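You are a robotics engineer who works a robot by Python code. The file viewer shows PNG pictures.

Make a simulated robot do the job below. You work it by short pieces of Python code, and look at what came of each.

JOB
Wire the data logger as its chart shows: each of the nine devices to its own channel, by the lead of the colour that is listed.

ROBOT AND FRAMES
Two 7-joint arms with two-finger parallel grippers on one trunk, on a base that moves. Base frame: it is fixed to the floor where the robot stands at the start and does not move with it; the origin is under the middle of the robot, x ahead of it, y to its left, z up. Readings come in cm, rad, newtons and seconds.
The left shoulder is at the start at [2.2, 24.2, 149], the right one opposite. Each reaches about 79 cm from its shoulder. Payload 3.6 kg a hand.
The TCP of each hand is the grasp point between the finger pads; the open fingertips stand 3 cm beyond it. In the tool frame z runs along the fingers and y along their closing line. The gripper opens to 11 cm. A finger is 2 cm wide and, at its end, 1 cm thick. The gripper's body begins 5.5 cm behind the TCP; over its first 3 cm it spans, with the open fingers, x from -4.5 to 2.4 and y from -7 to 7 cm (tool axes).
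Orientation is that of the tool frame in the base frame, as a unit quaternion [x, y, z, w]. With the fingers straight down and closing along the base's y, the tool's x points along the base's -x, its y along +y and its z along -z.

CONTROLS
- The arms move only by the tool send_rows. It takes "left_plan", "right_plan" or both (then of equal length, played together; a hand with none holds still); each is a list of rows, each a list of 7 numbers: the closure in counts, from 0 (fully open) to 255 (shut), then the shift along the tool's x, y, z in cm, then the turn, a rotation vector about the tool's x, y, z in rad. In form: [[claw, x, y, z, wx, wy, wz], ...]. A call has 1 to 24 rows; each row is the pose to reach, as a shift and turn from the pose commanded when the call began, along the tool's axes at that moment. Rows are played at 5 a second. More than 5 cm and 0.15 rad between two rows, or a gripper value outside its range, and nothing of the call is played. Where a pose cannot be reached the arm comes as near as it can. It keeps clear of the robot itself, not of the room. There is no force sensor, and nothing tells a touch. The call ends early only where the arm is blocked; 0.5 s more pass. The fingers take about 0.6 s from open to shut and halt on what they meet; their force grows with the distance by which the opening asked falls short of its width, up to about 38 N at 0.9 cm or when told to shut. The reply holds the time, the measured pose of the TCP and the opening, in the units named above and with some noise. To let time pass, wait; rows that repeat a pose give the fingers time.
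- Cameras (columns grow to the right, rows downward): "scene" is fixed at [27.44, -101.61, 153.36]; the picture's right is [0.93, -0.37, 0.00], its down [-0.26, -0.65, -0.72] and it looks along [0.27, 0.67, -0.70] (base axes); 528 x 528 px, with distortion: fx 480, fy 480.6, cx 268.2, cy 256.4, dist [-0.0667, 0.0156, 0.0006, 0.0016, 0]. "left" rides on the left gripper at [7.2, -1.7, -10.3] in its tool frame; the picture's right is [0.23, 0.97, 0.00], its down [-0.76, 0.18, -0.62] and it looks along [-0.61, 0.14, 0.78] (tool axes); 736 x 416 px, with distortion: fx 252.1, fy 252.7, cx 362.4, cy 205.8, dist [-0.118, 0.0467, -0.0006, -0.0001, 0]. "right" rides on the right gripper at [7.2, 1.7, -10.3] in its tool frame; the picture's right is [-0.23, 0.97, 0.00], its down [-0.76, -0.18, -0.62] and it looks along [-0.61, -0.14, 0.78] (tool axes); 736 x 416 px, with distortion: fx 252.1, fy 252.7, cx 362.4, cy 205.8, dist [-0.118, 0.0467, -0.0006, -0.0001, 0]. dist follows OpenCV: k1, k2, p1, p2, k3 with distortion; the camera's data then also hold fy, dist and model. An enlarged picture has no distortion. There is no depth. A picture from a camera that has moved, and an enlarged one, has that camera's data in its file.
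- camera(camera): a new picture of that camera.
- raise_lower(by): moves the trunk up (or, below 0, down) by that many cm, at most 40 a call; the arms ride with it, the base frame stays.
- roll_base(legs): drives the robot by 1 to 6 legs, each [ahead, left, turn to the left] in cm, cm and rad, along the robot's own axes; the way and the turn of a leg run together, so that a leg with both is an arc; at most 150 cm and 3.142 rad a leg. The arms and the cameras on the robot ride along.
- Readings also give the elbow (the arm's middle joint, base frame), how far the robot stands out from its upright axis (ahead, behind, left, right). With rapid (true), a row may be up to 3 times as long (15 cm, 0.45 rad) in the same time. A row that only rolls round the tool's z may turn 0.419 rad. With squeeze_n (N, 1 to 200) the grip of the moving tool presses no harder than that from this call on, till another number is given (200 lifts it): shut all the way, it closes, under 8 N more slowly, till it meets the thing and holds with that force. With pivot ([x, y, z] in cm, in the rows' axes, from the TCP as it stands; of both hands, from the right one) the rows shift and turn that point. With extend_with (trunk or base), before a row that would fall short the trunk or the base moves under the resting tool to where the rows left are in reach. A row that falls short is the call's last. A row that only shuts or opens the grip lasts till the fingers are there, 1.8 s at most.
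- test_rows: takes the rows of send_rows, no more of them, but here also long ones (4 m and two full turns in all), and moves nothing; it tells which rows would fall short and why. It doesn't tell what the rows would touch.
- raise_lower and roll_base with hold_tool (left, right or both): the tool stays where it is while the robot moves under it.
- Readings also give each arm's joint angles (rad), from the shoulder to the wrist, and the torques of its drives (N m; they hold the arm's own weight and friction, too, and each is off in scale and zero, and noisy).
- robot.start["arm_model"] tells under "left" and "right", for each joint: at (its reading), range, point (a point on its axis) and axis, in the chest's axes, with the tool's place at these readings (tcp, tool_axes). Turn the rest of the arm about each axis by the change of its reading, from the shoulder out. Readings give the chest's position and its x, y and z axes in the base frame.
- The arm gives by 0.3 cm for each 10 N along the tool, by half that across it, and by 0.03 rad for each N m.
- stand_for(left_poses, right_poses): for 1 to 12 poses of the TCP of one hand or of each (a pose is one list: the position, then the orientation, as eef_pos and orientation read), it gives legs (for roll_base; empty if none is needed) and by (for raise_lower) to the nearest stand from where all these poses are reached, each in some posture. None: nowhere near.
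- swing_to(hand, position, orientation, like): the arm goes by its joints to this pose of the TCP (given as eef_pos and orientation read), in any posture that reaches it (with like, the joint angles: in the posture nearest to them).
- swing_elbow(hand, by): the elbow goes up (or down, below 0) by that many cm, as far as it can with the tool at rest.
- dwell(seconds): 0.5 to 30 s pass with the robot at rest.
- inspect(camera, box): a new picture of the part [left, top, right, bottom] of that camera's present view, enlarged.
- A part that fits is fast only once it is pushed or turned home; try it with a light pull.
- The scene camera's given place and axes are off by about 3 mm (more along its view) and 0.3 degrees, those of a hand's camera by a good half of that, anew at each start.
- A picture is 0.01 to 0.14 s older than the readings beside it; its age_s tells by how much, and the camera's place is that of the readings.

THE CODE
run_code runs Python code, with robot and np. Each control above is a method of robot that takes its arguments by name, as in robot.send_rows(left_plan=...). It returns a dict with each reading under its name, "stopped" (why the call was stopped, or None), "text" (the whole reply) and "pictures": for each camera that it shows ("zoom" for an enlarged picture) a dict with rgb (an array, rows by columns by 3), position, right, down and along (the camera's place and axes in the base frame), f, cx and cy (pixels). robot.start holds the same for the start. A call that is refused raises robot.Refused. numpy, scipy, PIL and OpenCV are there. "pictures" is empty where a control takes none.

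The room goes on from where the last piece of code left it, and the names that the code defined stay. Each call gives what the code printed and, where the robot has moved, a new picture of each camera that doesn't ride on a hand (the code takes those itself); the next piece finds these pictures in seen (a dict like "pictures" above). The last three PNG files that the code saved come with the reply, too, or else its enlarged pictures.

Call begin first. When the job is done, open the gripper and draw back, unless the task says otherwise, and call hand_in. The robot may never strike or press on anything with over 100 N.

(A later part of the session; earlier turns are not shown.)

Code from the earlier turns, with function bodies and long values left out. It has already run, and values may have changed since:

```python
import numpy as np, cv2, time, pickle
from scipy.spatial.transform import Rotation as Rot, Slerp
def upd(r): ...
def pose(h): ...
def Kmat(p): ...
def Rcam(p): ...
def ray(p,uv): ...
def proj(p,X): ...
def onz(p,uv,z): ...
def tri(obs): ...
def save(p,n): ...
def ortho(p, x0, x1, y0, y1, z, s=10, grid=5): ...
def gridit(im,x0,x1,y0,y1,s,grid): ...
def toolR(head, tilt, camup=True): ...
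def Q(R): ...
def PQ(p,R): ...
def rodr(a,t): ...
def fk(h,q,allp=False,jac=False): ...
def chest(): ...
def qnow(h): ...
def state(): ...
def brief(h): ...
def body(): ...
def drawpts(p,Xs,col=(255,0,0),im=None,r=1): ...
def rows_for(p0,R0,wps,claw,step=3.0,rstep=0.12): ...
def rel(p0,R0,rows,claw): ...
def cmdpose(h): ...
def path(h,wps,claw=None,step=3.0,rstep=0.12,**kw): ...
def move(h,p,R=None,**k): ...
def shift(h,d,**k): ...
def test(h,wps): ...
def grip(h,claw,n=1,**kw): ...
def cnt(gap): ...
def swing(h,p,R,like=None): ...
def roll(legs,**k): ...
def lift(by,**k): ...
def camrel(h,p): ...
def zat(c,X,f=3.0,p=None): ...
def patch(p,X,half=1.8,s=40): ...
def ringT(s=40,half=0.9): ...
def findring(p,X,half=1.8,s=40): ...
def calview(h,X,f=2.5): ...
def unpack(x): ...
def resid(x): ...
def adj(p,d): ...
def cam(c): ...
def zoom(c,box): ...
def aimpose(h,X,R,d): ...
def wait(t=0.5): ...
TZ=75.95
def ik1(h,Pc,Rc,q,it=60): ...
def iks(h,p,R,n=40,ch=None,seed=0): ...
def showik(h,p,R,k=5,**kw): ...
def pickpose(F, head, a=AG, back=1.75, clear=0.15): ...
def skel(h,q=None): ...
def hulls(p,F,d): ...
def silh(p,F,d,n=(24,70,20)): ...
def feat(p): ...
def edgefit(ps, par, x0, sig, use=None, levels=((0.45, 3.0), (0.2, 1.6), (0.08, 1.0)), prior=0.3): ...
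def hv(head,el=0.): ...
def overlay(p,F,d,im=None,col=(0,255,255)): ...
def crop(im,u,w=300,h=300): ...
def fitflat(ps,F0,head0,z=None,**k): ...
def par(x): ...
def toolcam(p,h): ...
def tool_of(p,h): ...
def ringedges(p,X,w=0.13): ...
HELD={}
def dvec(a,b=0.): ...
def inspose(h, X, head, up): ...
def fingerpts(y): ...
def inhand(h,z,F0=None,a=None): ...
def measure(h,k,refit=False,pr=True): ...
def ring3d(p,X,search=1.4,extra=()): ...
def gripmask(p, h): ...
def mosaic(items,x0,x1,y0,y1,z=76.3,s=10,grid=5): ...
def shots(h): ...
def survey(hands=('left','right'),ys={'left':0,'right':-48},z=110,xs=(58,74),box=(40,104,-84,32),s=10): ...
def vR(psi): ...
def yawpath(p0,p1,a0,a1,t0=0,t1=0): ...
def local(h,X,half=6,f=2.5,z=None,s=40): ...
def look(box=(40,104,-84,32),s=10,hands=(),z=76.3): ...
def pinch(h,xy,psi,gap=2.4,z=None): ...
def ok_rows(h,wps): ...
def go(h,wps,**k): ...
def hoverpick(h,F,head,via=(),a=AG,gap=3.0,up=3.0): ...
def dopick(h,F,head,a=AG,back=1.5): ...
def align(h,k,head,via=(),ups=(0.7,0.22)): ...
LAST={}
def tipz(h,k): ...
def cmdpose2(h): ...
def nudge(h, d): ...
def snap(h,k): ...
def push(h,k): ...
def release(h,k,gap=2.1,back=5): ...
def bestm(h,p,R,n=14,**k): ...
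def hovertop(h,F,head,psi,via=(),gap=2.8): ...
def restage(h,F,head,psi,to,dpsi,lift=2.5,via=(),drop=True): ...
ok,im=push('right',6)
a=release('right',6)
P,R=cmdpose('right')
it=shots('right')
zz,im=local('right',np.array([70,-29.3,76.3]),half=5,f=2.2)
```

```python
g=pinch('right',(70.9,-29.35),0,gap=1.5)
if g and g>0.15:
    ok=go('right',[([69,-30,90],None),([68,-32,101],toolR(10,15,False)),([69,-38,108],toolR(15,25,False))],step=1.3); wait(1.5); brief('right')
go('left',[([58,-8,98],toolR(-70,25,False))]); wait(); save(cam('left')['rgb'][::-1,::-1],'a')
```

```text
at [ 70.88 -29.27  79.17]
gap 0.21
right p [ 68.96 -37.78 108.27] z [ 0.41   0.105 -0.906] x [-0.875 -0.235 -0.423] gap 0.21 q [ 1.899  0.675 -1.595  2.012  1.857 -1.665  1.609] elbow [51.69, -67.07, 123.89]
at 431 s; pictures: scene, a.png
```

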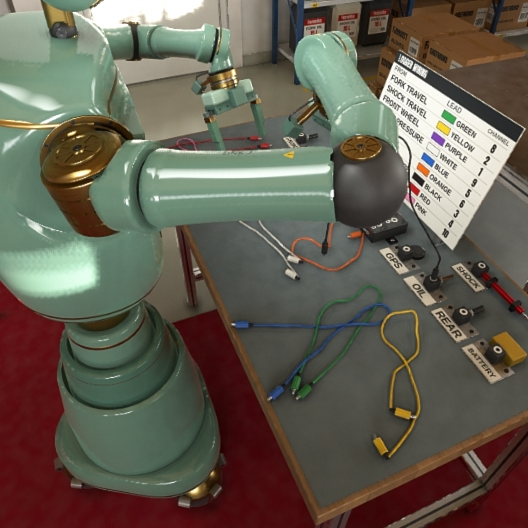

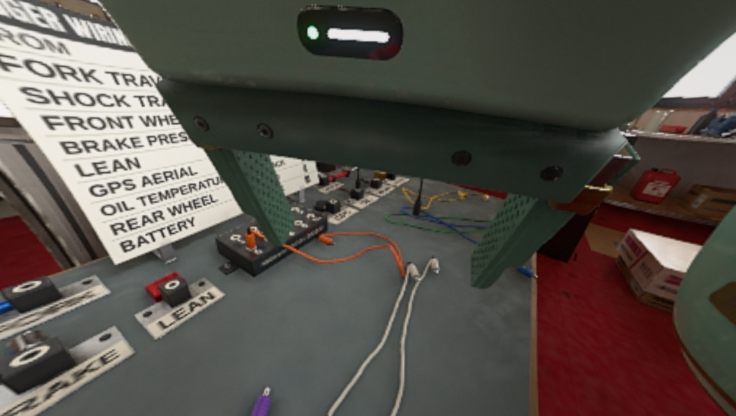

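```python
ok=go('right',[([67,-55,108],toolR(15,20,False)),([62,-64,106],toolR(15,15,False))],step=1.0); wait(1.5)
ok=ok and go('right',[([60,-65,101],toolR(15,10,False)),([61,-70,91],toolR(0,5,False)),([63,-76,81],vR(0))],step=1.2); wait()
if ok:
    grip('right',cnt(3)); go('right',[([63,-76,88],None),([64,-58,100],vR(0))],claw=cnt(3)); grip('right',0); wait()
    it=shots('right'); go('right',[([54,-45,100],vR(0))]); wait(); it+=shots('right'); save(mosaic(it,44,90,-82,-14,s=15),'a')
```

```text
at 457 s; pictures: scene, a.png
```

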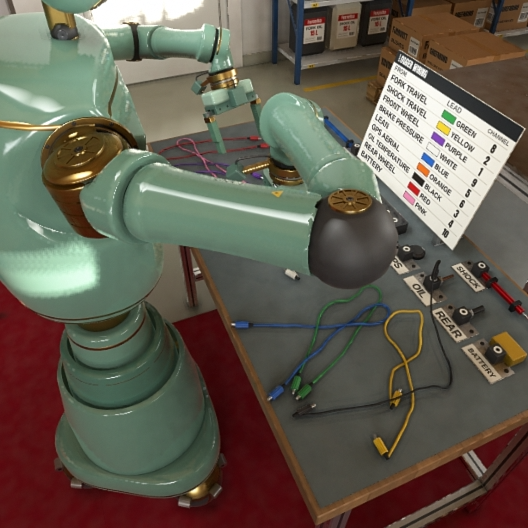

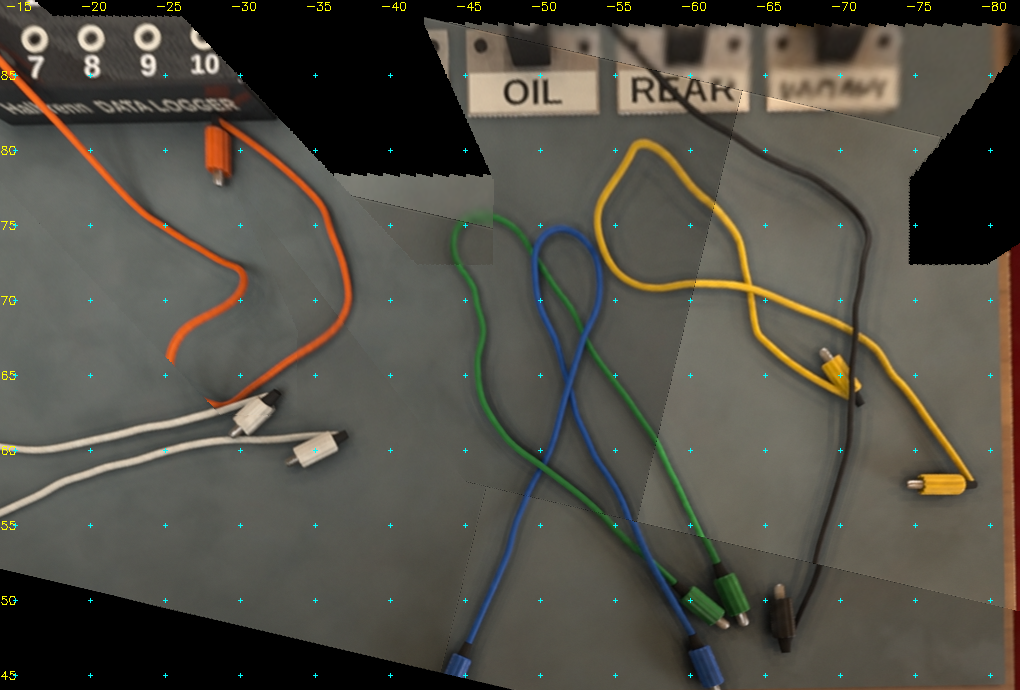

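```python
g=pinch('right',(73.3,-36.6),10,gap=2.6)
if g and g>0.15:
    ok=go('right',[([73,-36.8,80],None),([66,-40,80],vR(10)),([57,-42,80],vR(0)),([57,-42,79.4],vR(0))],step=1.3)
    grip('right',cnt(3)); go('right',[([57,-42,85],None),([64,-39,92],vR(0))]); grip('right',0); wait()
    zz,im=local('right',np.array([66,-37,76.5]),half=10,f=1.5,s=26); save(im,'a')
```

```text
at [ 73.28 -36.47  79.22]
gap 0.23
at 469 s; pictures: scene, a.png
```

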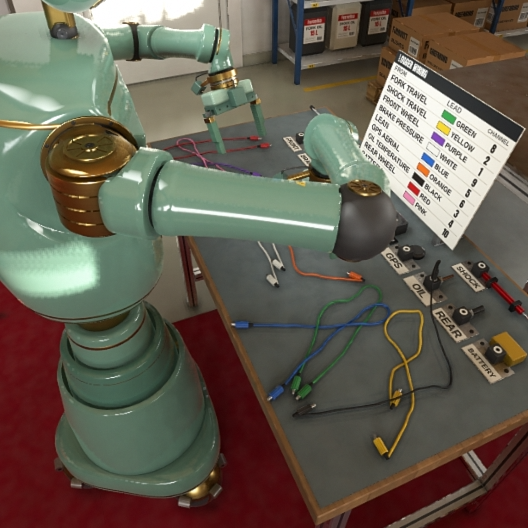

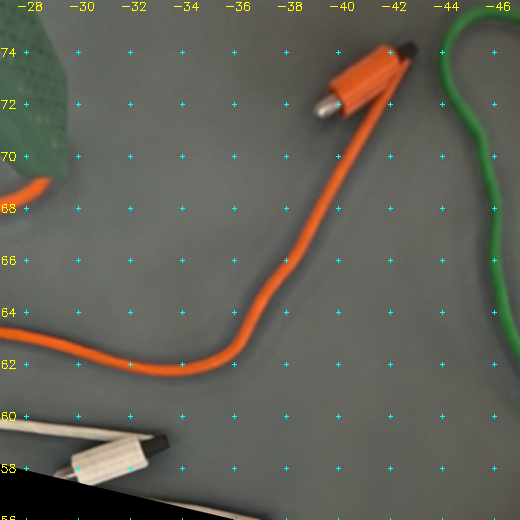

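```python
r=hovertop('right',np.array([72.2,-39.9,76.58]),122,122,via=[([68,-40,90],vR(60))],gap=1.75)
if r: F,hd,im=r; save(im,'a')
```

```text
fit [ 71.942 -39.872  76.58 ] 124.1 0.65 q [ 1.285  0.445 -1.471  1.311  1.723 -1.67  -0.75 ]
at 474 s; pictures: scene, a.png
```

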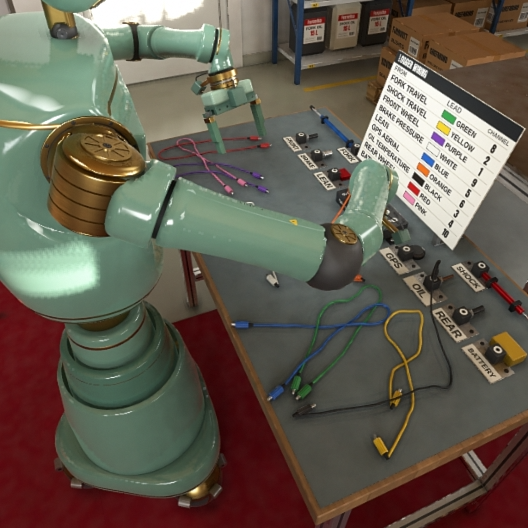

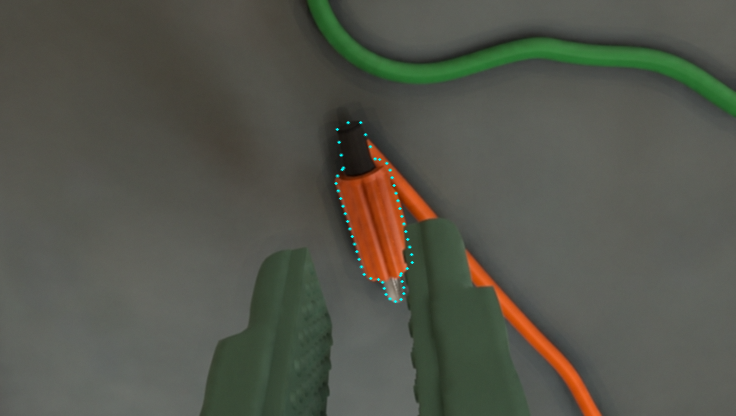

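```python
boot=F-3.4*hv(hd); mid=boot+3.75*hv(62); mid[2]=TZ+3.17+0.8
ok=restage('right',F+1.62*hv(hd),hd,hd,boot+(3.4+1.62)*hv(0),0-hd,lift=0.8,via=[mid]); print(ok)
if ok:
    wait(); z=zat('right',boot+2*hv(0),3); F,hd,s=fitflat([z],boot+3.4*hv(0),0); F,hd,s=fitflat([z],F,hd); print(F,hd,s); save(overlay(z,F,hv(hd)),'a')
```

```text
gap 1.16
True
[ 77.174 -42.509  76.58 ] 2.8670582107562277 0.8069834798865565
at 483 s; pictures: scene, a.png
```

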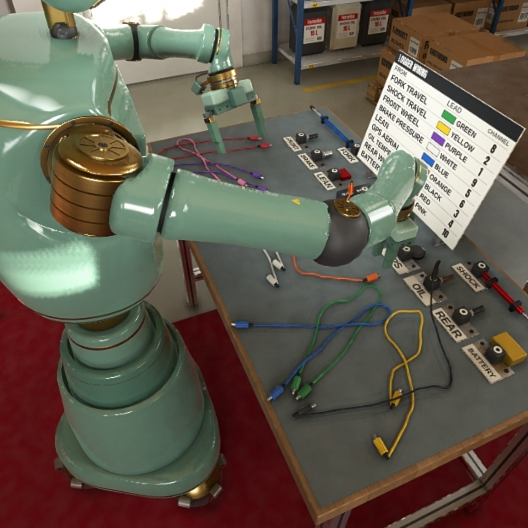

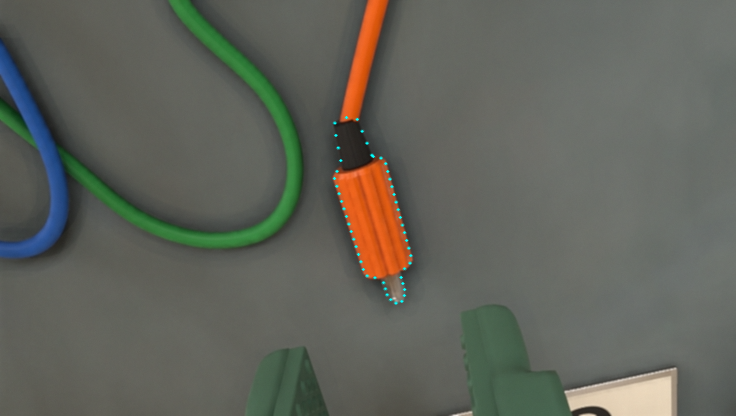

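```python
P=cmdpose('right')[0]
via=[(P+[0,0,5],vR(0))]+yawpath(P+[0,0,5],[70,-42,91],0,183,0,-15)
r=hoverpick('right',F,hd,via=via,gap=2.1)
if r:
    F,hd,im0=r
    im=dopick('right',F,hd); save(np.hstack([im0[:,168:568],im]),'a'); brief('right')
```

```text
right right hand would fall short: row 11, 12, 13, 14, 15 (row 11: joint 3, 7 at its end (1 is at the shoulder); short by 0.3 cm and 1.274 rad; another posture of the arm reaches the last pose; with extend_with the robot looks for a place from which the rows are in reach)
at 483 s; pictures: scene
```

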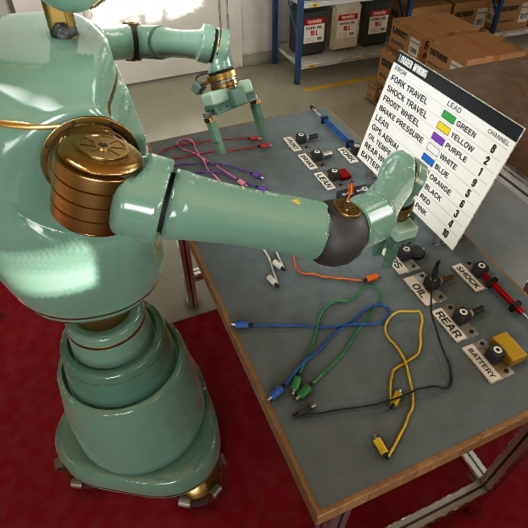

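```python
lib18=r'''
def rel(p0,R0,rows,claw):
    out=[]; prev=np.zeros(3)
    for p,R in rows:
        v=Rot.from_matrix(R0.T@R).as_rotvec(); n=np.linalg.norm(v)
        if n>1e-6:
            w=v-2*np.pi*v/n
            if np.linalg.norm(w-prev)<np.linalg.norm(v-prev): v=w
        prev=v; out.append([int(claw)]+[float(x) for x in R0.T@(p-p0)]+[float(x) for x in v])
    return out
'''
open('lib18.py','w').write(lib18); exec(lib18)
print(qnow('right'))
r=hoverpick('right',F,hd,via=via,gap=2.1)
if r:
    F,hd,im0=r
    im=dopick('right',F,hd); save(np.hstack([im0[:,168:568],im]),'a'); brief('right')
```

```text
[ 1.377  0.379 -1.51   1.072  1.819 -1.637  1.197]
fit [ 77.223 -42.48   76.58 ] 1.2 0.72 elbow [43.73, -67.3, 100.06] q [ 0.864  0.677 -1.365  1.777  0.216 -1.215 -1.37 ]
corner z 0.12 0.13 gap 1.15/1.15 inhand [ 0.364 -0.021  3.693] ds -0.20 score 0.49
right p [ 73.81 -42.54  81.01] z [ 0.817  0.022 -0.577] x [0.577 0.011 0.817] gap 1.15 q [ 0.841  0.66  -1.354  1.749  0.199 -1.22  -1.351] elbow [43.42, -66.6, 99.4]
at 497 s; pictures: scene, a.png
```

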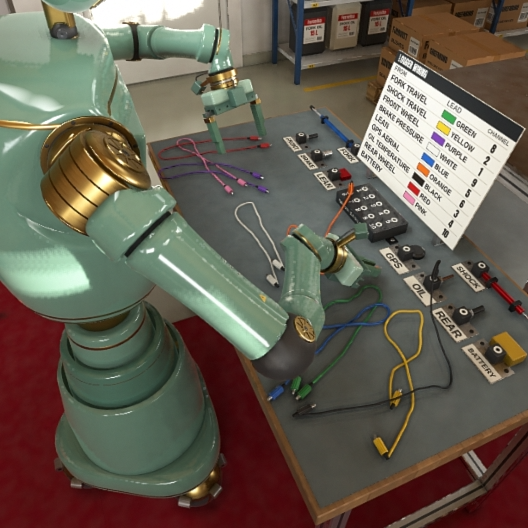

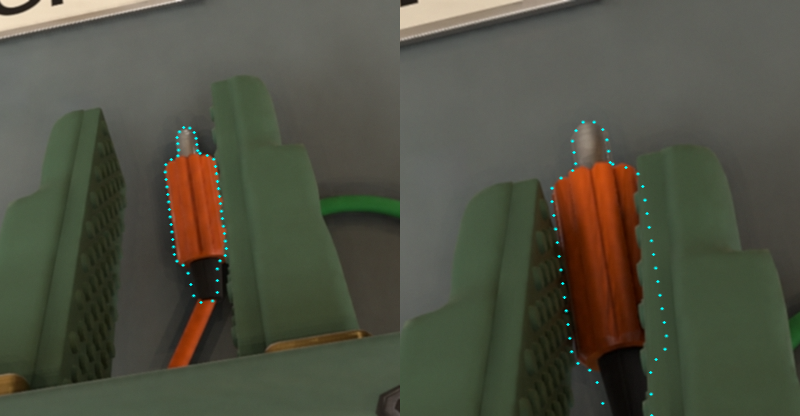

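```python
HELD['right']['F']=HELD['right']['F']+0.05*np.array([-0.43,-0.1,0.9])
P=cmdpose('right')[0]
via=[([72,-42,87],toolR(0,35,True)),([73,-41,89],toolR(180,-10,False))]+yawpath([73,-41,89],[77,-40,88],180,0,-10,20)
im=align('right','GPS',0,via)
if im is not None: save(im,'a')
```

```text
inhand [0.351 0.021 3.75 ] 0.45
tip-map [0.108 0.019 1.936] tip-ring [-0.001  0.099  1.81 ] 72 765.69 tool-cmd [ 0.098 -0.027  0.447]
tip-map [-0.035 -0.065  0.615] tip-ring [-0.028  0.052  0.677] 72 764.31 tool-cmd [-0.038 -0.005  0.238]
tip-map [-0.016 -0.024  0.234] tip-ring [-0.003 -0.037  0.238] 65 767.67 tool-cmd [-0.053  0.09   0.312]
elbow [52.7, -58.01, 104.65] q [ 1.189  0.356 -1.36   1.182  0.925 -1.192  1.323]
at 509 s; pictures: scene, a.png
```

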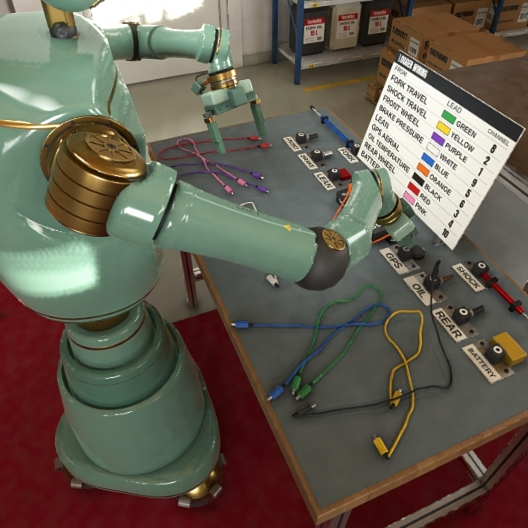

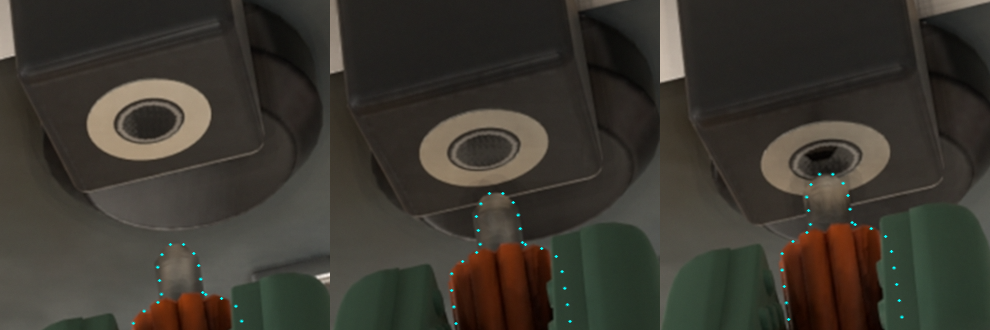

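```python
ok,im=push('right','GPS'); print(ok); save(im,'a')
if ok:
    a=release('right','GPS'); P,R=cmdpose('right'); go('right',[(P-4*R[:,2]+[0,0,4],R),([66,-45,100],vR(0))]); grip('right',0); wait()
    it=shots('right'); go('right',[([55,-42,100],vR(0))]); wait(); it+=shots('right'); go('left',[([58,2,100],vR(0))]); wait(); it+=shots('left')
    save(mosaic(it,44,92,-70,30,s=11),'b')
```

```text
enter [ 0.145  0.016 -0.308] give [0.187 0.013 0.038]
push [ 0.103  0.097 -0.494] give [0.137 0.113 0.448] gap 1.15
push [ 0.043  0.027 -0.854] give [0.077 0.033 0.388] gap 1.15
push [ 0.042  0.027 -0.876] give [0.057 0.033 0.608] gap 1.15
pull [ 0.031  0.017 -0.873] give [ 0.107  0.013 -0.19 ]
True
at 527 s; pictures: scene, a.png, b.png
```

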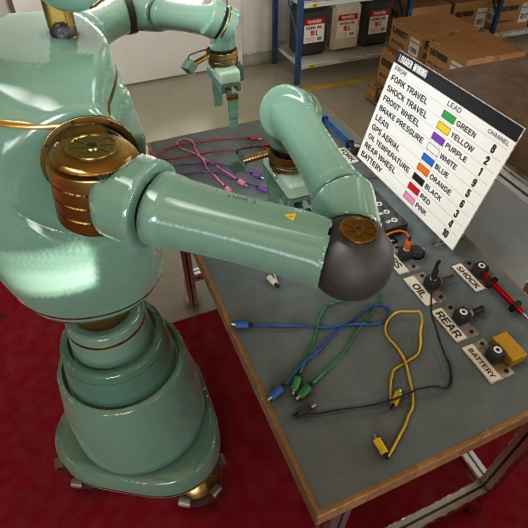

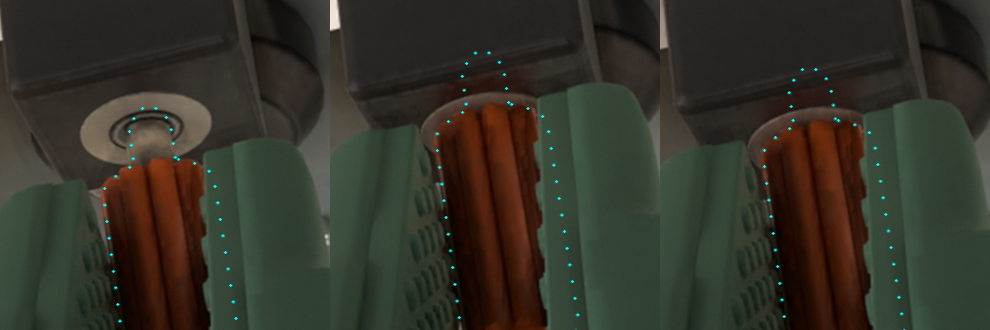

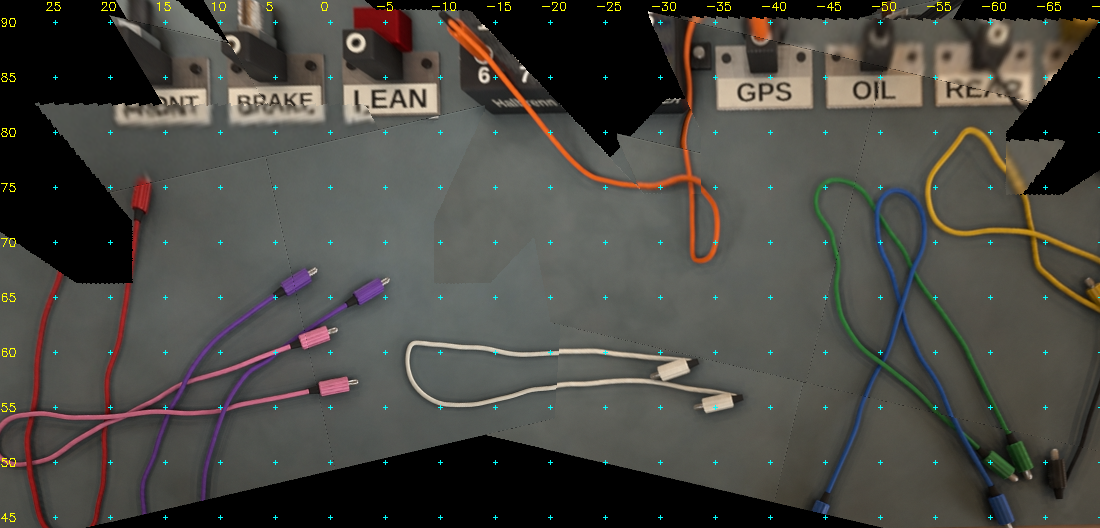

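```python
go('right',[([62,-52,100],vR(0))])
go('left',[([57,-7,87],vR(0))],claw=cnt(6)); wait(); zz,im=local('left',np.array([58,-8,76.2]),half=5,f=2.0); save(im,'a')
```

```text
at 532 s; pictures: scene, a.png
```

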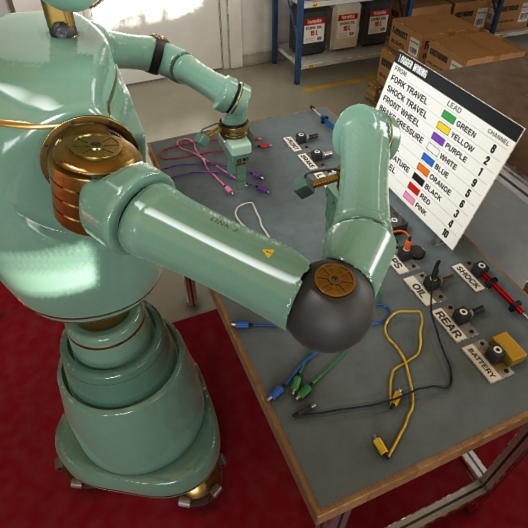

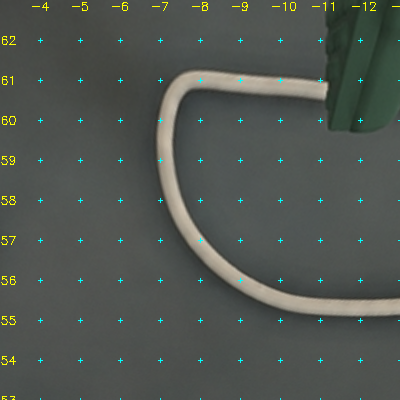

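```python
g=pinch('left',(57.3,-7.8),30,gap=3.0)
if g and g>0.15:
    ok=go('left',[([57.3,-7.8,80.2],None),([51,-2,80.2],vR(20)),([48.5,7,80.2],vR(10)),([48.5,7,79.4],vR(10))],step=1.3)
    grip('left',cnt(3)); go('left',[([48.5,7,85],None),([56,-14,96],vR(-10))]); grip('left',0); wait()
    zz,im=local('left',np.array([56,-16,76.5]),half=12,f=1.3,s=22); save(im,'a')
```

```text
at [57.32 -7.83 79.06]
gap 0.24
at 543 s; pictures: scene, a.png
```

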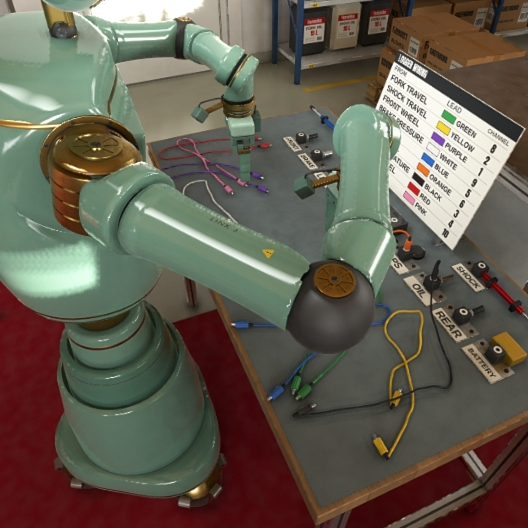

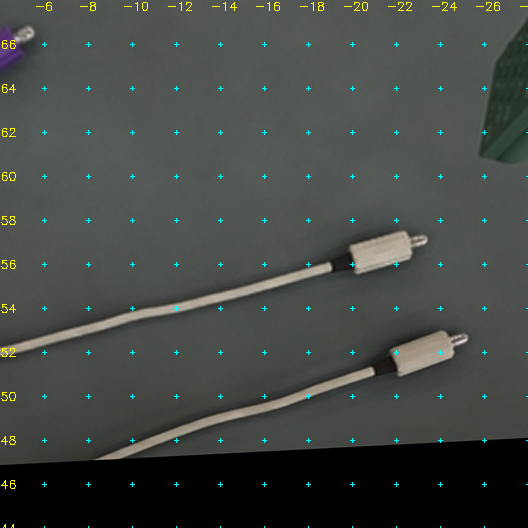

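```python
F=np.array([56.9,-22.5,76.58]); hd=-74
p,R=pickpose(F,hd,back=1.5,clear=0); P=cmdpose('left')[0]
print(qnow('left'))
print(test('left',yawpath(P,p+[0,0,12],-10,106,0,-40)+[(p+[0,0,5],R),(p,R)]))
print(test('left',yawpath(P,p+[0,0,12],-10,-254,0,-20)+[(p+[0,0,5],R),(p,R)]))
for m,q,e in iks('left',p,R,n=40):
    if q[5]<0: print(round(m,2),q,e)
```

```text
[ 1.422  0.628 -1.424  2.189  2.068 -2.079  2.061]
left hand would fall short: row 6, 7, 8 (row 6: joint 3, 7 at its end (1 is at the shoulder); short by 1.3 cm and 0.349 rad; another posture of the arm reaches the last pose; with extend_with the robot looks for a place from which the rows are in reach)
every row is in reach
0.6 [ 1.128  0.802 -1.922  1.912  0.178 -0.145 -2.356] [ 45.207  19.01  105.307]
0.51 [ 0.048  0.378 -0.419  1.912  1.382 -1.195  2.492] [25.925  8.929 89.635]
0.42 [ 0.248  0.639 -0.766  1.912  1.356 -0.834  2.583] [30.914 15.496 93.317]
0.42 [-0.05   0.014 -0.1    1.912  1.37  -1.616  2.401] [22.915 -1.339 88.006]
0.4 [ 0.296  0.676 -0.838  1.912  1.347 -0.773  2.603] [31.927 16.342 94.111]
0.37 [ 1.332  0.724 -2.195  1.912 -0.776 -0.228 -1.236] [ 48.556  17.366 108.351]
0.33 [-0.056 -0.071 -0.033  1.912  1.361 -1.708  2.379] [22.764 -3.797 88.107]
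0.3 [ 1.384  0.693 -2.268  1.911 -0.883 -0.276 -1.067] [ 49.492  16.689 109.219]
0.25 [ 1.056  0.818 -1.829  1.912  0.542 -0.166 -2.748] [ 44.105  19.325 104.328]
0.16 [ 0.724  0.829 -1.408  1.912  1.17  -0.379  2.844] [ 39.204  19.547 100.082]
0.13 [ 0.751  0.832 -1.442  1.912  1.148 -0.359  2.87 ] [ 39.603  19.599 100.422]
0.0 [ 0.988  0.828 -1.743  1.912  0.778 -0.2   -3.002] [ 43.093  19.524 103.437]
0.0 [ 0.86   0.836 -1.581  1.912  1.032 -0.281  3.002] [ 41.218  19.68  101.805]
0.0 [ 0.988  0.828 -1.743  1.912  0.778 -0.2   -3.002] [ 43.094  19.524 103.437]
0.0 [-0.021 -0.401  0.239  1.912  1.304 -2.043  2.277] [ 24.099 -13.038  90.124]
at 543 s; pictures: scene
```

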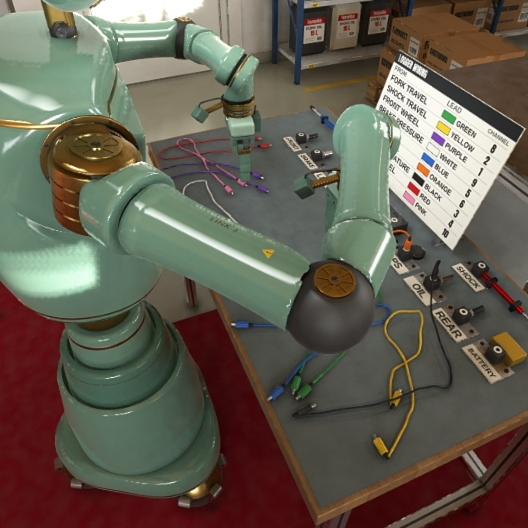

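```python
r=hoverpick('left',F,hd,via=yawpath(P,p+[0,0,12],-10,-254,0,-20),gap=2.6)
if r:
    F,hd,im0=r
    im=dopick('left',F,hd); save(np.hstack([im0[:,168:568],im]),'a'); brief('left')
```

```text
fit [ 56.885 -22.434  76.58 ] -74.0 0.7 elbow [42.8, 20.35, 104.33] q [ 0.986  0.866 -1.681  1.995  0.864 -0.284 -3.03 ]
corner z 0.04 0.03 gap 1.14/1.14 inhand [ 0.393 -0.043  3.734] ds -0.15 score 0.49
left p [ 56.13 -19.07  80.63] z [ 0.226 -0.791 -0.568] x [ 0.157 -0.546  0.823] gap 1.14 q [ 1.073  0.853 -1.803  1.972  0.661 -0.206 -2.834] elbow [43.73, 20.24, 105.02]
at 559 s; pictures: scene, a.png
```

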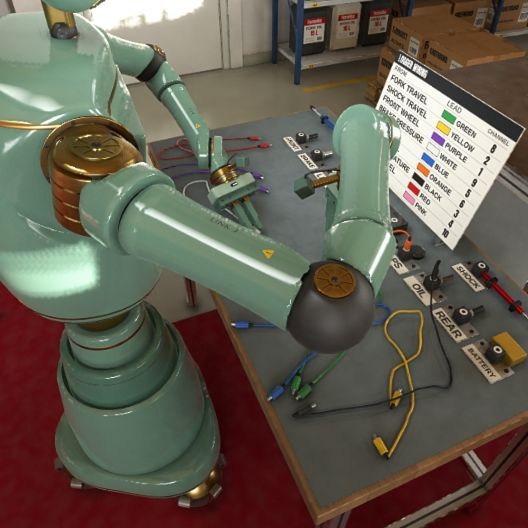

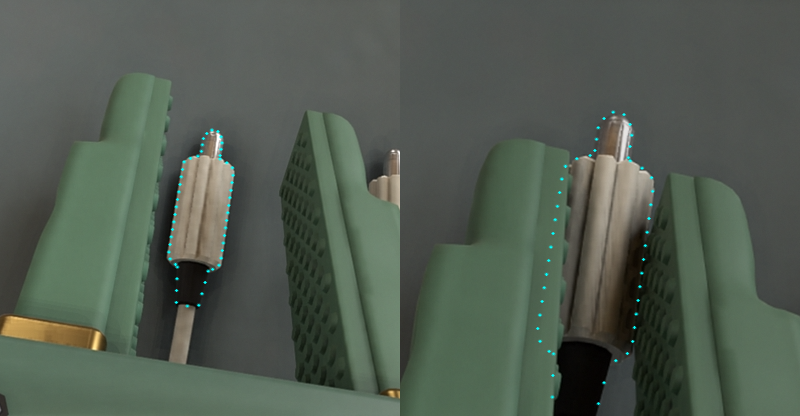

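```python
lib19=r'''
YOFF={'left':0.02,'right':0.015}
def inhand(h,z,F0=None,a=None):
    F0=(HELD[h]['F'] if F0 is None else F0).copy(); a=HELD[h]['a'] if a is None else a; d=dvec(a); F0[1]=YOFF[h]
    pt=toolcam(z,h)
    def par(x): return F0+d*x[0]+np.array([0,x[1],0]), d
    x,s=edgefit([pt],par,[0,0],[.15,.006],use=(-0.2,1),levels=((0.2,2.5),(0.1,1.5),(0.05,1.0)))
    return par(x)[0],d,s
'''
open('lib19.py','w').write(lib19); exec(lib19)
go('right',[([62,-60,102],vR(0))])
via=[([58,-18,86],toolR(-74,35,True)),([61,-18,89],toolR(-254,-5,False))]+yawpath([61,-18,89],[74,-22,89],-254,-30,-5,15)
im=align('left',9,-30,via)
if im is not None: save(im,'a')
```

```text
inhand [0.384 0.003 3.721] 0.31
tip-map [ 0.075 -0.119  1.476] tip-ring [ 0.091 -0.03   1.555] 72 762.71 tool-cmd [ 0.039 -0.152 -0.047]
tip-map [ 0.057 -0.04   0.692] tip-ring [ 0.045 -0.01   0.706] 72 765.17 tool-cmd [ 0.105 -0.108  0.022]
tip-map [-0.007 -0.109  0.259] tip-ring [0.007 0.018 0.235] 66 765.74 tool-cmd [ 0.083 -0.184  0.074]
elbow [56.86, -1.86, 113.78] q [ 1.593  0.068 -2.147  1.049  1.389 -0.579  0.988]
at 574 s; pictures: scene, a.png
```

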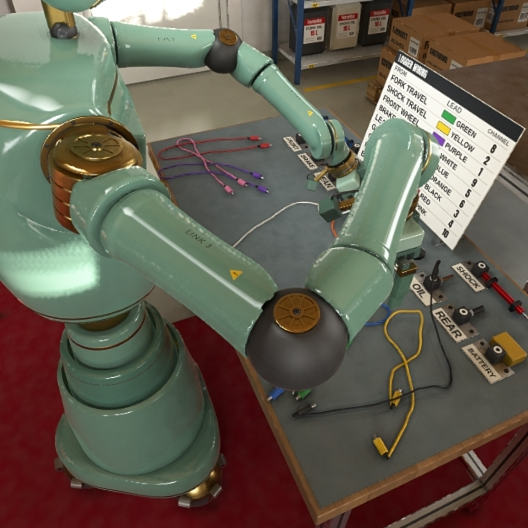

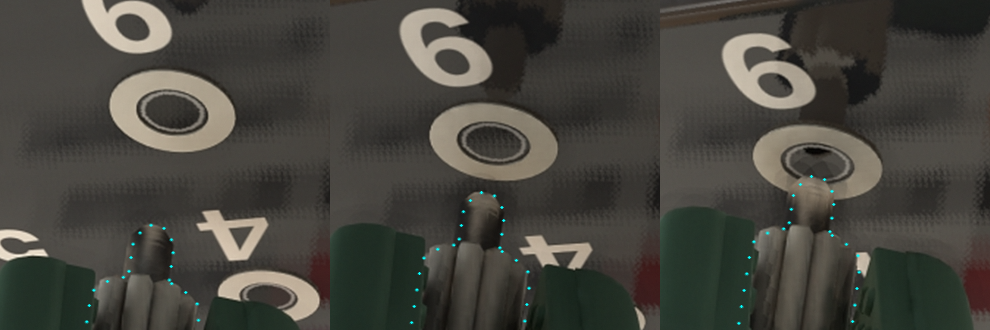

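```python
ok,im=push('left',9); print(ok); save(im,'a')
if ok:
    a=release('left',9); save(a,'b')
```

```text
enter [-0.04   0.003 -0.14 ] give [-0.093  0.048  0.275]
push [-0.023  0.027 -0.529] give [-0.103  0.078  0.475] gap 1.14
push [ 0.014  0.078 -1.038] give [-0.063  0.138  0.265] gap 1.14
push [-0.076  0.048 -0.968] give [-0.153  0.108  0.585] gap 1.14
pull [-0.085  0.05  -0.961] give [-0.113  0.088 -0.19 ]
True
at 583 s; pictures: scene, a.png, b.png
```

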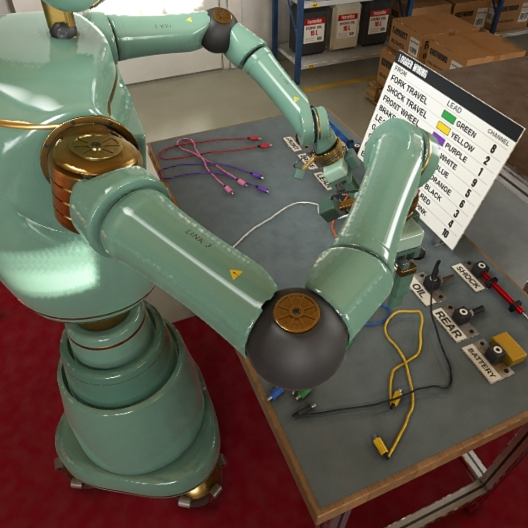

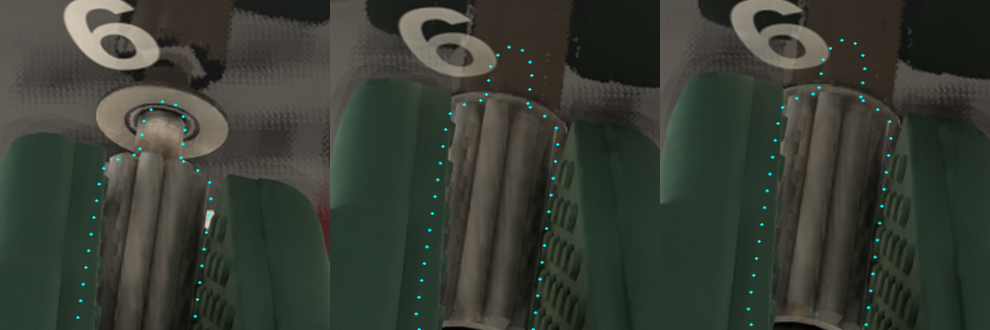

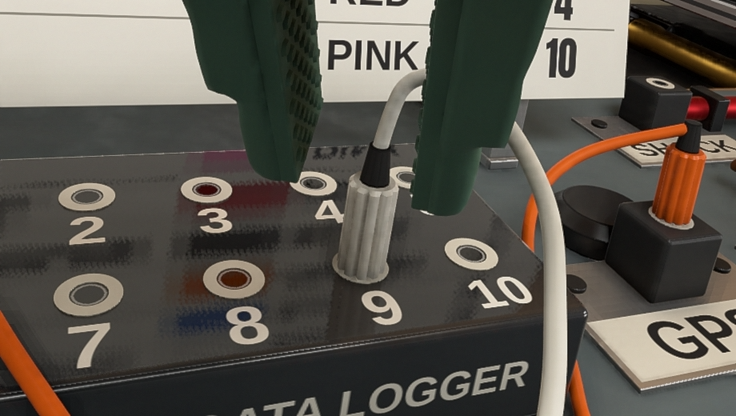

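```python
P,R=cmdpose('left'); go('left',[(P-4*R[:,2]+[0,0,5],R),([68,-20,100],vR(0))]); grip('left',0); wait()
it=shots('left'); go('left',[([54,-14,100],vR(0))]); wait(); it+=shots('left'); save(mosaic(it,42,92,-44,12,s=14),'a')
```

```text
at 589 s; pictures: scene, a.png
```

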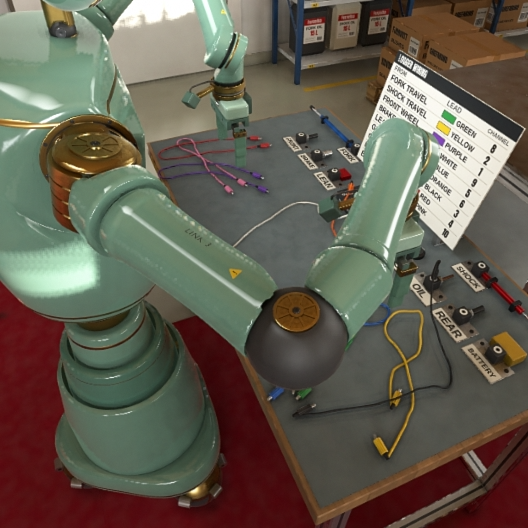

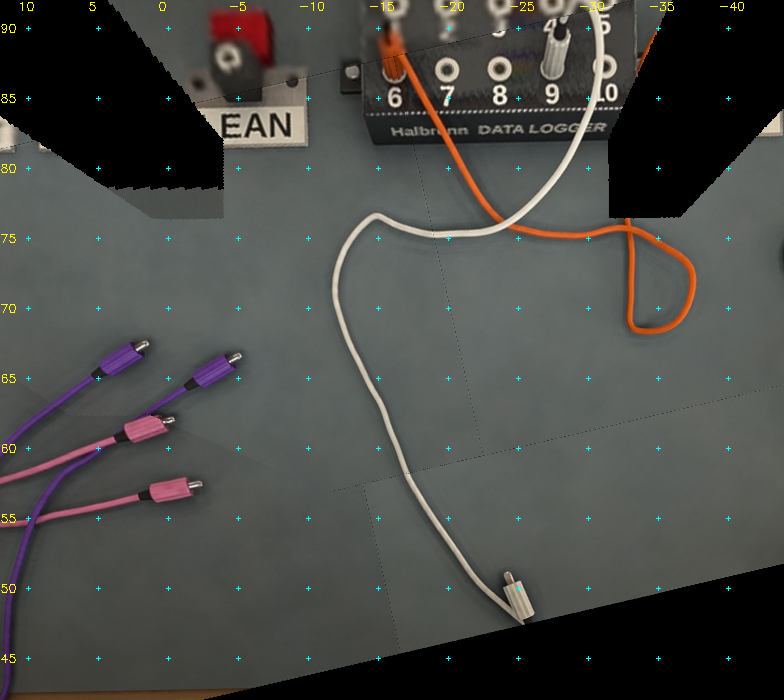

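```python
for h_ in (-110,-125,-140): print(h_,bestm('left',*pickpose([50.5,-23,76.6],h_),n=20))
r=hovertop('left',np.array([50.4,-24.55,76.58]),20,20,gap=3.5)
if r: F,hd,im=r; save(im,'a')
```

```text
-110 (0.6330975552409219, array([ 0.997,  0.746, -1.637,  1.739,  2.229, -0.797,  1.852]))
-125 (0.6780190483714871, array([ 0.379,  0.277, -0.519,  1.563,  2.038, -2.103,  2.28 ]))
-140 (0.5867045807728641, array([ 0.557,  0.241, -0.676,  1.374,  2.202, -2.276,  2.229]))
fit [ 50.451 -24.167  76.58 ] 23.9 0.65 q [ 1.836 -0.073 -2.332  1.983  1.599 -0.958  2.693]
at 592 s; pictures: scene, a.png
```

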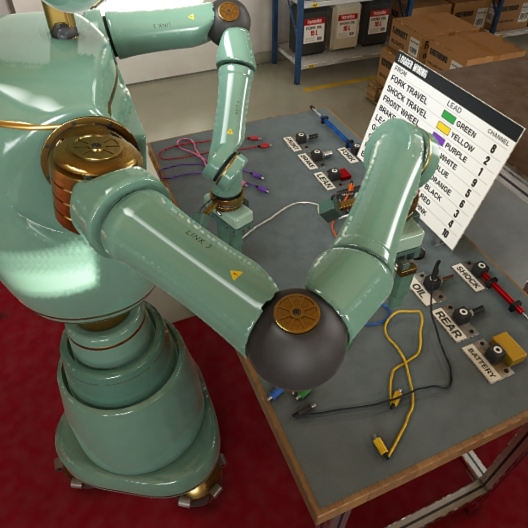

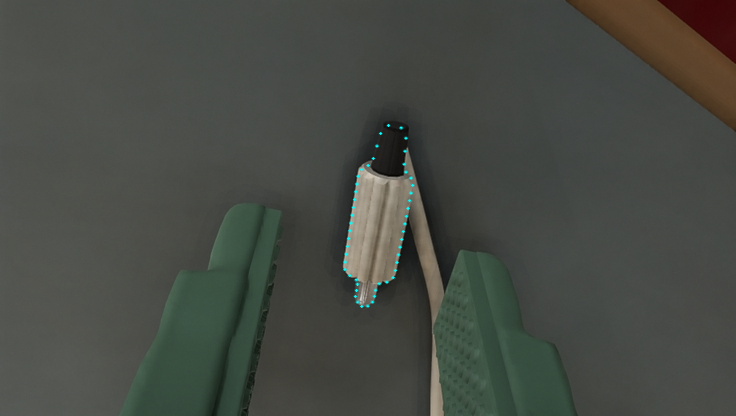

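```python
lib20=r'''
def turnplug(h,F,head,psi,boot2,dpsi,s=1.2,gap=1.1,side=0.,lift=1.0,via=()):
    # grip from above at s along the axis; carry the boot to boot2 and turn by dpsi about it
    c=F+s*hv(head)+side*hv(head+90); grip(h,cnt(gap)); R=vR(psi)
    if not go(h,[([c[0],c[1],TZ+4.9],R)],step=1.5): return None
    wait(); e=pose(h)[0]-cmdpose(h)[0]; zt=TZ+3.15-np.clip(e[2],-.15,.35)
    move(h,[c[0]-.6*e[0],c[1]-.6*e[1],zt],R,step=0.8); g=grip(h,255); print('gap',g,'z',pose(h)[0][2]-TZ-3)
    if g<0.2: return None
    b0=(F-3.4*hv(head))[:2]; pts=[b0]+[np.array(v,float) for v in via]+[np.array(boot2[:2],float)]
    L=np.r_[0,np.cumsum([np.linalg.norm(b-a)+1e-3 for a,b in zip(pts,pts[1:])])]; n=max(2,int(np.ceil(abs(dpsi)/30)),len(pts)*2); wps=[]
    for t in np.linspace(0,1,n+1):
        b=np.array([np.interp(t*L[-1],L,[q[i] for q in pts]) for i in(0,1)]+[zt+lift]); wps.append((b+(3.4+s)*hv(head+dpsi*t),vR(psi+dpsi*t)))
    if not go(h,wps,step=2.0,rstep=0.14): return None
    e=pose(h)[0]-cmdpose(h)[0]; P=wps[-1][0]
    move(h,[P[0],P[1],TZ+3.15-np.clip(e[2],-.15,.35)],step=1.0); wait(); grip(h,cnt(2.6)); shift(h,[0,0,4]); grip(h,cnt(4)); wait()
    F2=np.r_[boot2[:2],TZ+.63]+3.4*hv(head+dpsi); z=zat(h,F2-1.3*hv(head+dpsi),2.5); hd=head+dpsi
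    for i in range(2): F2,hd,sc=fitflat([z],F2,hd)
    print('now',F2,round(hd,1),round(sc,2)); return F2,hd,overlay(z,F2,hv(hd))
'''
open('lib20.py','w').write(lib20); exec(lib20)
r=turnplug('left',F,hd,hd,(52,-21),-120-hd,s=1.25,gap=1.05,side=-0.1)
if r: F,hd,im=r; save(im,'a')
```

```text
gap 0.39 z 0.23999999999999488
now [ 50.369 -23.883  76.58 ] -120.6 0.73
at 604 s; pictures: scene, a.png
```

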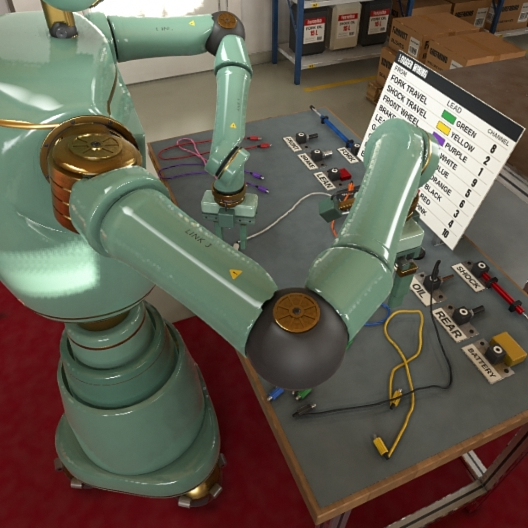

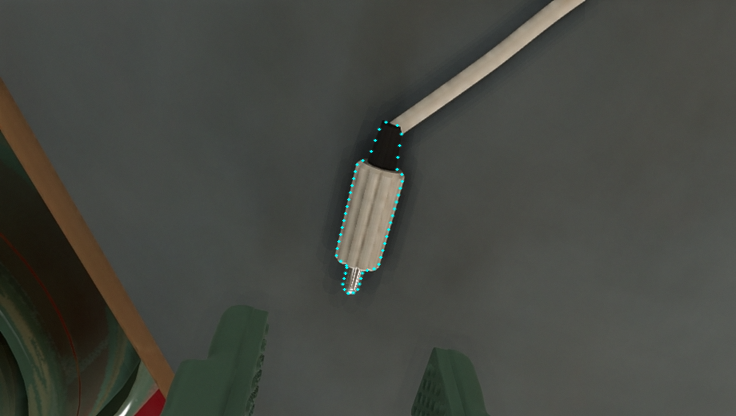

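```python
P=cmdpose('left')[0]; p,R=pickpose(F,hd,back=1.5,clear=0)
via=[(P+[1,2,5],vR(-120))]+yawpath(P+[1,2,5],[60,-12,92],-120,0,0,0)+[([56,-16,91],toolR(40,-30,False))]
r=hoverpick('left',F,hd,via=via,gap=2.6)
if r:
    F,hd,im0=r
    im=dopick('left',F,hd); save(np.hstack([im0[:,168:568],im]),'a'); brief('left')
```

```text
fit [ 50.442 -24.043  76.58 ] -120.7 0.66 elbow [50.39, 15.33, 107.05] q [ 1.314  0.649 -1.92   1.74   2.505 -0.827  1.709]
corner z 0.03 0.15 gap 1.17/1.17 inhand [0.431 0.014 3.789] ds -0.08 score 0.38
left p [ 52.25 -21.06  80.94] z [-0.415 -0.707 -0.573] x [-0.289 -0.495  0.819] gap 1.17 q [ 1.288  0.648 -1.906  1.724  2.498 -0.829  1.702] elbow [50.16, 15.12, 106.55]
at 618 s; pictures: scene, a.png
```

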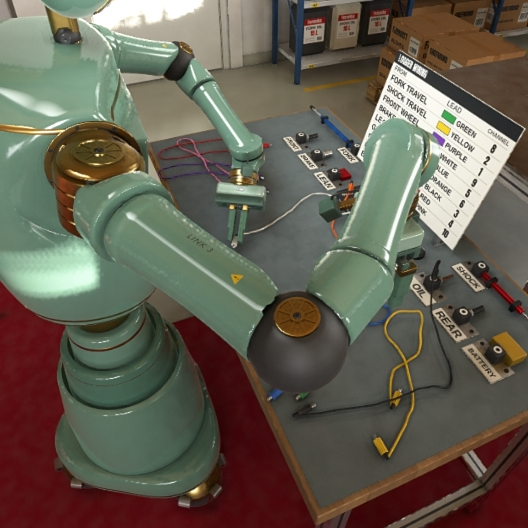

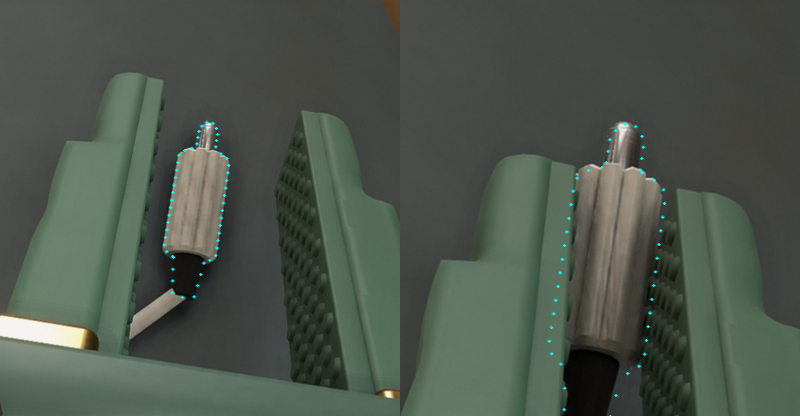

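```python
via=[([55,-17,86],toolR(-121,35,True)),([60,-6,89],toolR(30,-5,False)),([68,4,88],toolR(0,20,False))]
im=align('left','BRAKE',0,via)
if im is not None: save(im,'a')
body()
```

```text
inhand [0.446 0.027 3.81 ] 0.32
tip-map [-0.021 -0.03   1.7  ] tip-ring [-0.072 -0.088  1.589] 72 768.36 tool-cmd [-0.013 -0.036  0.23 ]
tip-map [0.194 0.008 0.616] tip-ring [ 0.124 -0.     0.593] 72 763.99 tool-cmd [ 0.125 -0.092  0.033]
tip-map [-0.042 -0.036  0.314] tip-ring [-0.07  -0.028  0.304] 62 765.9 tool-cmd [ 0.023 -0.13   0.108]
elbow [51.31, 16.63, 114.13] q [ 1.607  0.7   -2.079  1.311  1.159 -0.661  1.264]
base [19.04, -25.47, -0.004] chest [24.4, -25.66, 119.14] [0.1475, -0.0003, 0.9891] travel [-30.1, 46.3] t 626.3
at 626 s; pictures: scene, a.png
```

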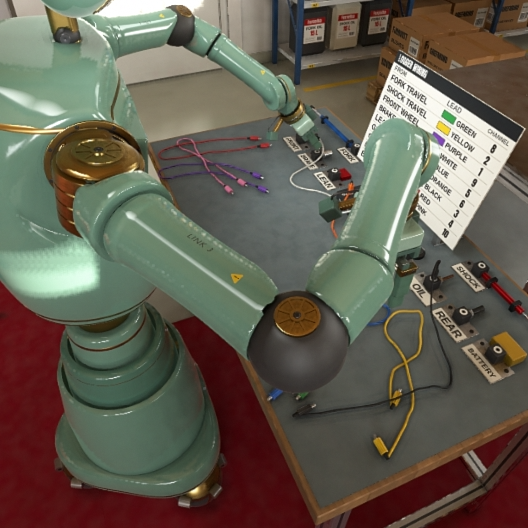

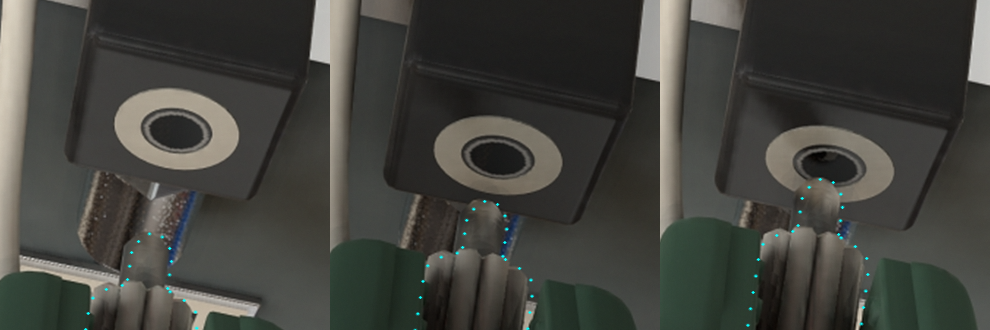

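```python
YOFF['left']=0.0; HELD['left']['F'][1]=-0.005
z,tip,Y,im=measure('left','BRAKE'); LAST['left']=(tip,Y)
ok,im=push('left','BRAKE'); print(ok); save(im,'a')
if ok:
    a=release('left','BRAKE'); P,R=cmdpose('left'); go('left',[(P-4*R[:,2]+[0,0,5],R),([70,-8,102],vR(0))]); grip('left',0); wait()
    it=shots('left'); save(mosaic(it,60,102,-44,22,s=13),'b')
```

```text
tip-map [-0.042 -0.057  0.314] tip-ring [-0.065 -0.054  0.302] 61 766.18 tool-cmd [ 0.023 -0.12   0.108]
enter [ 0.135  0.043 -0.364] give [-0.005  0.096  0.162]
push [ 0.13   0.025 -0.468] give [-0.045  0.066  0.642] gap 1.17
push [ 0.232  0.054 -0.902] give [0.065 0.106 0.512] gap 1.17
pull [ 0.237  0.054 -0.897] give [ 0.105  0.096 -0.2  ]
True
at 638 s; pictures: scene, a.png, b.png
```

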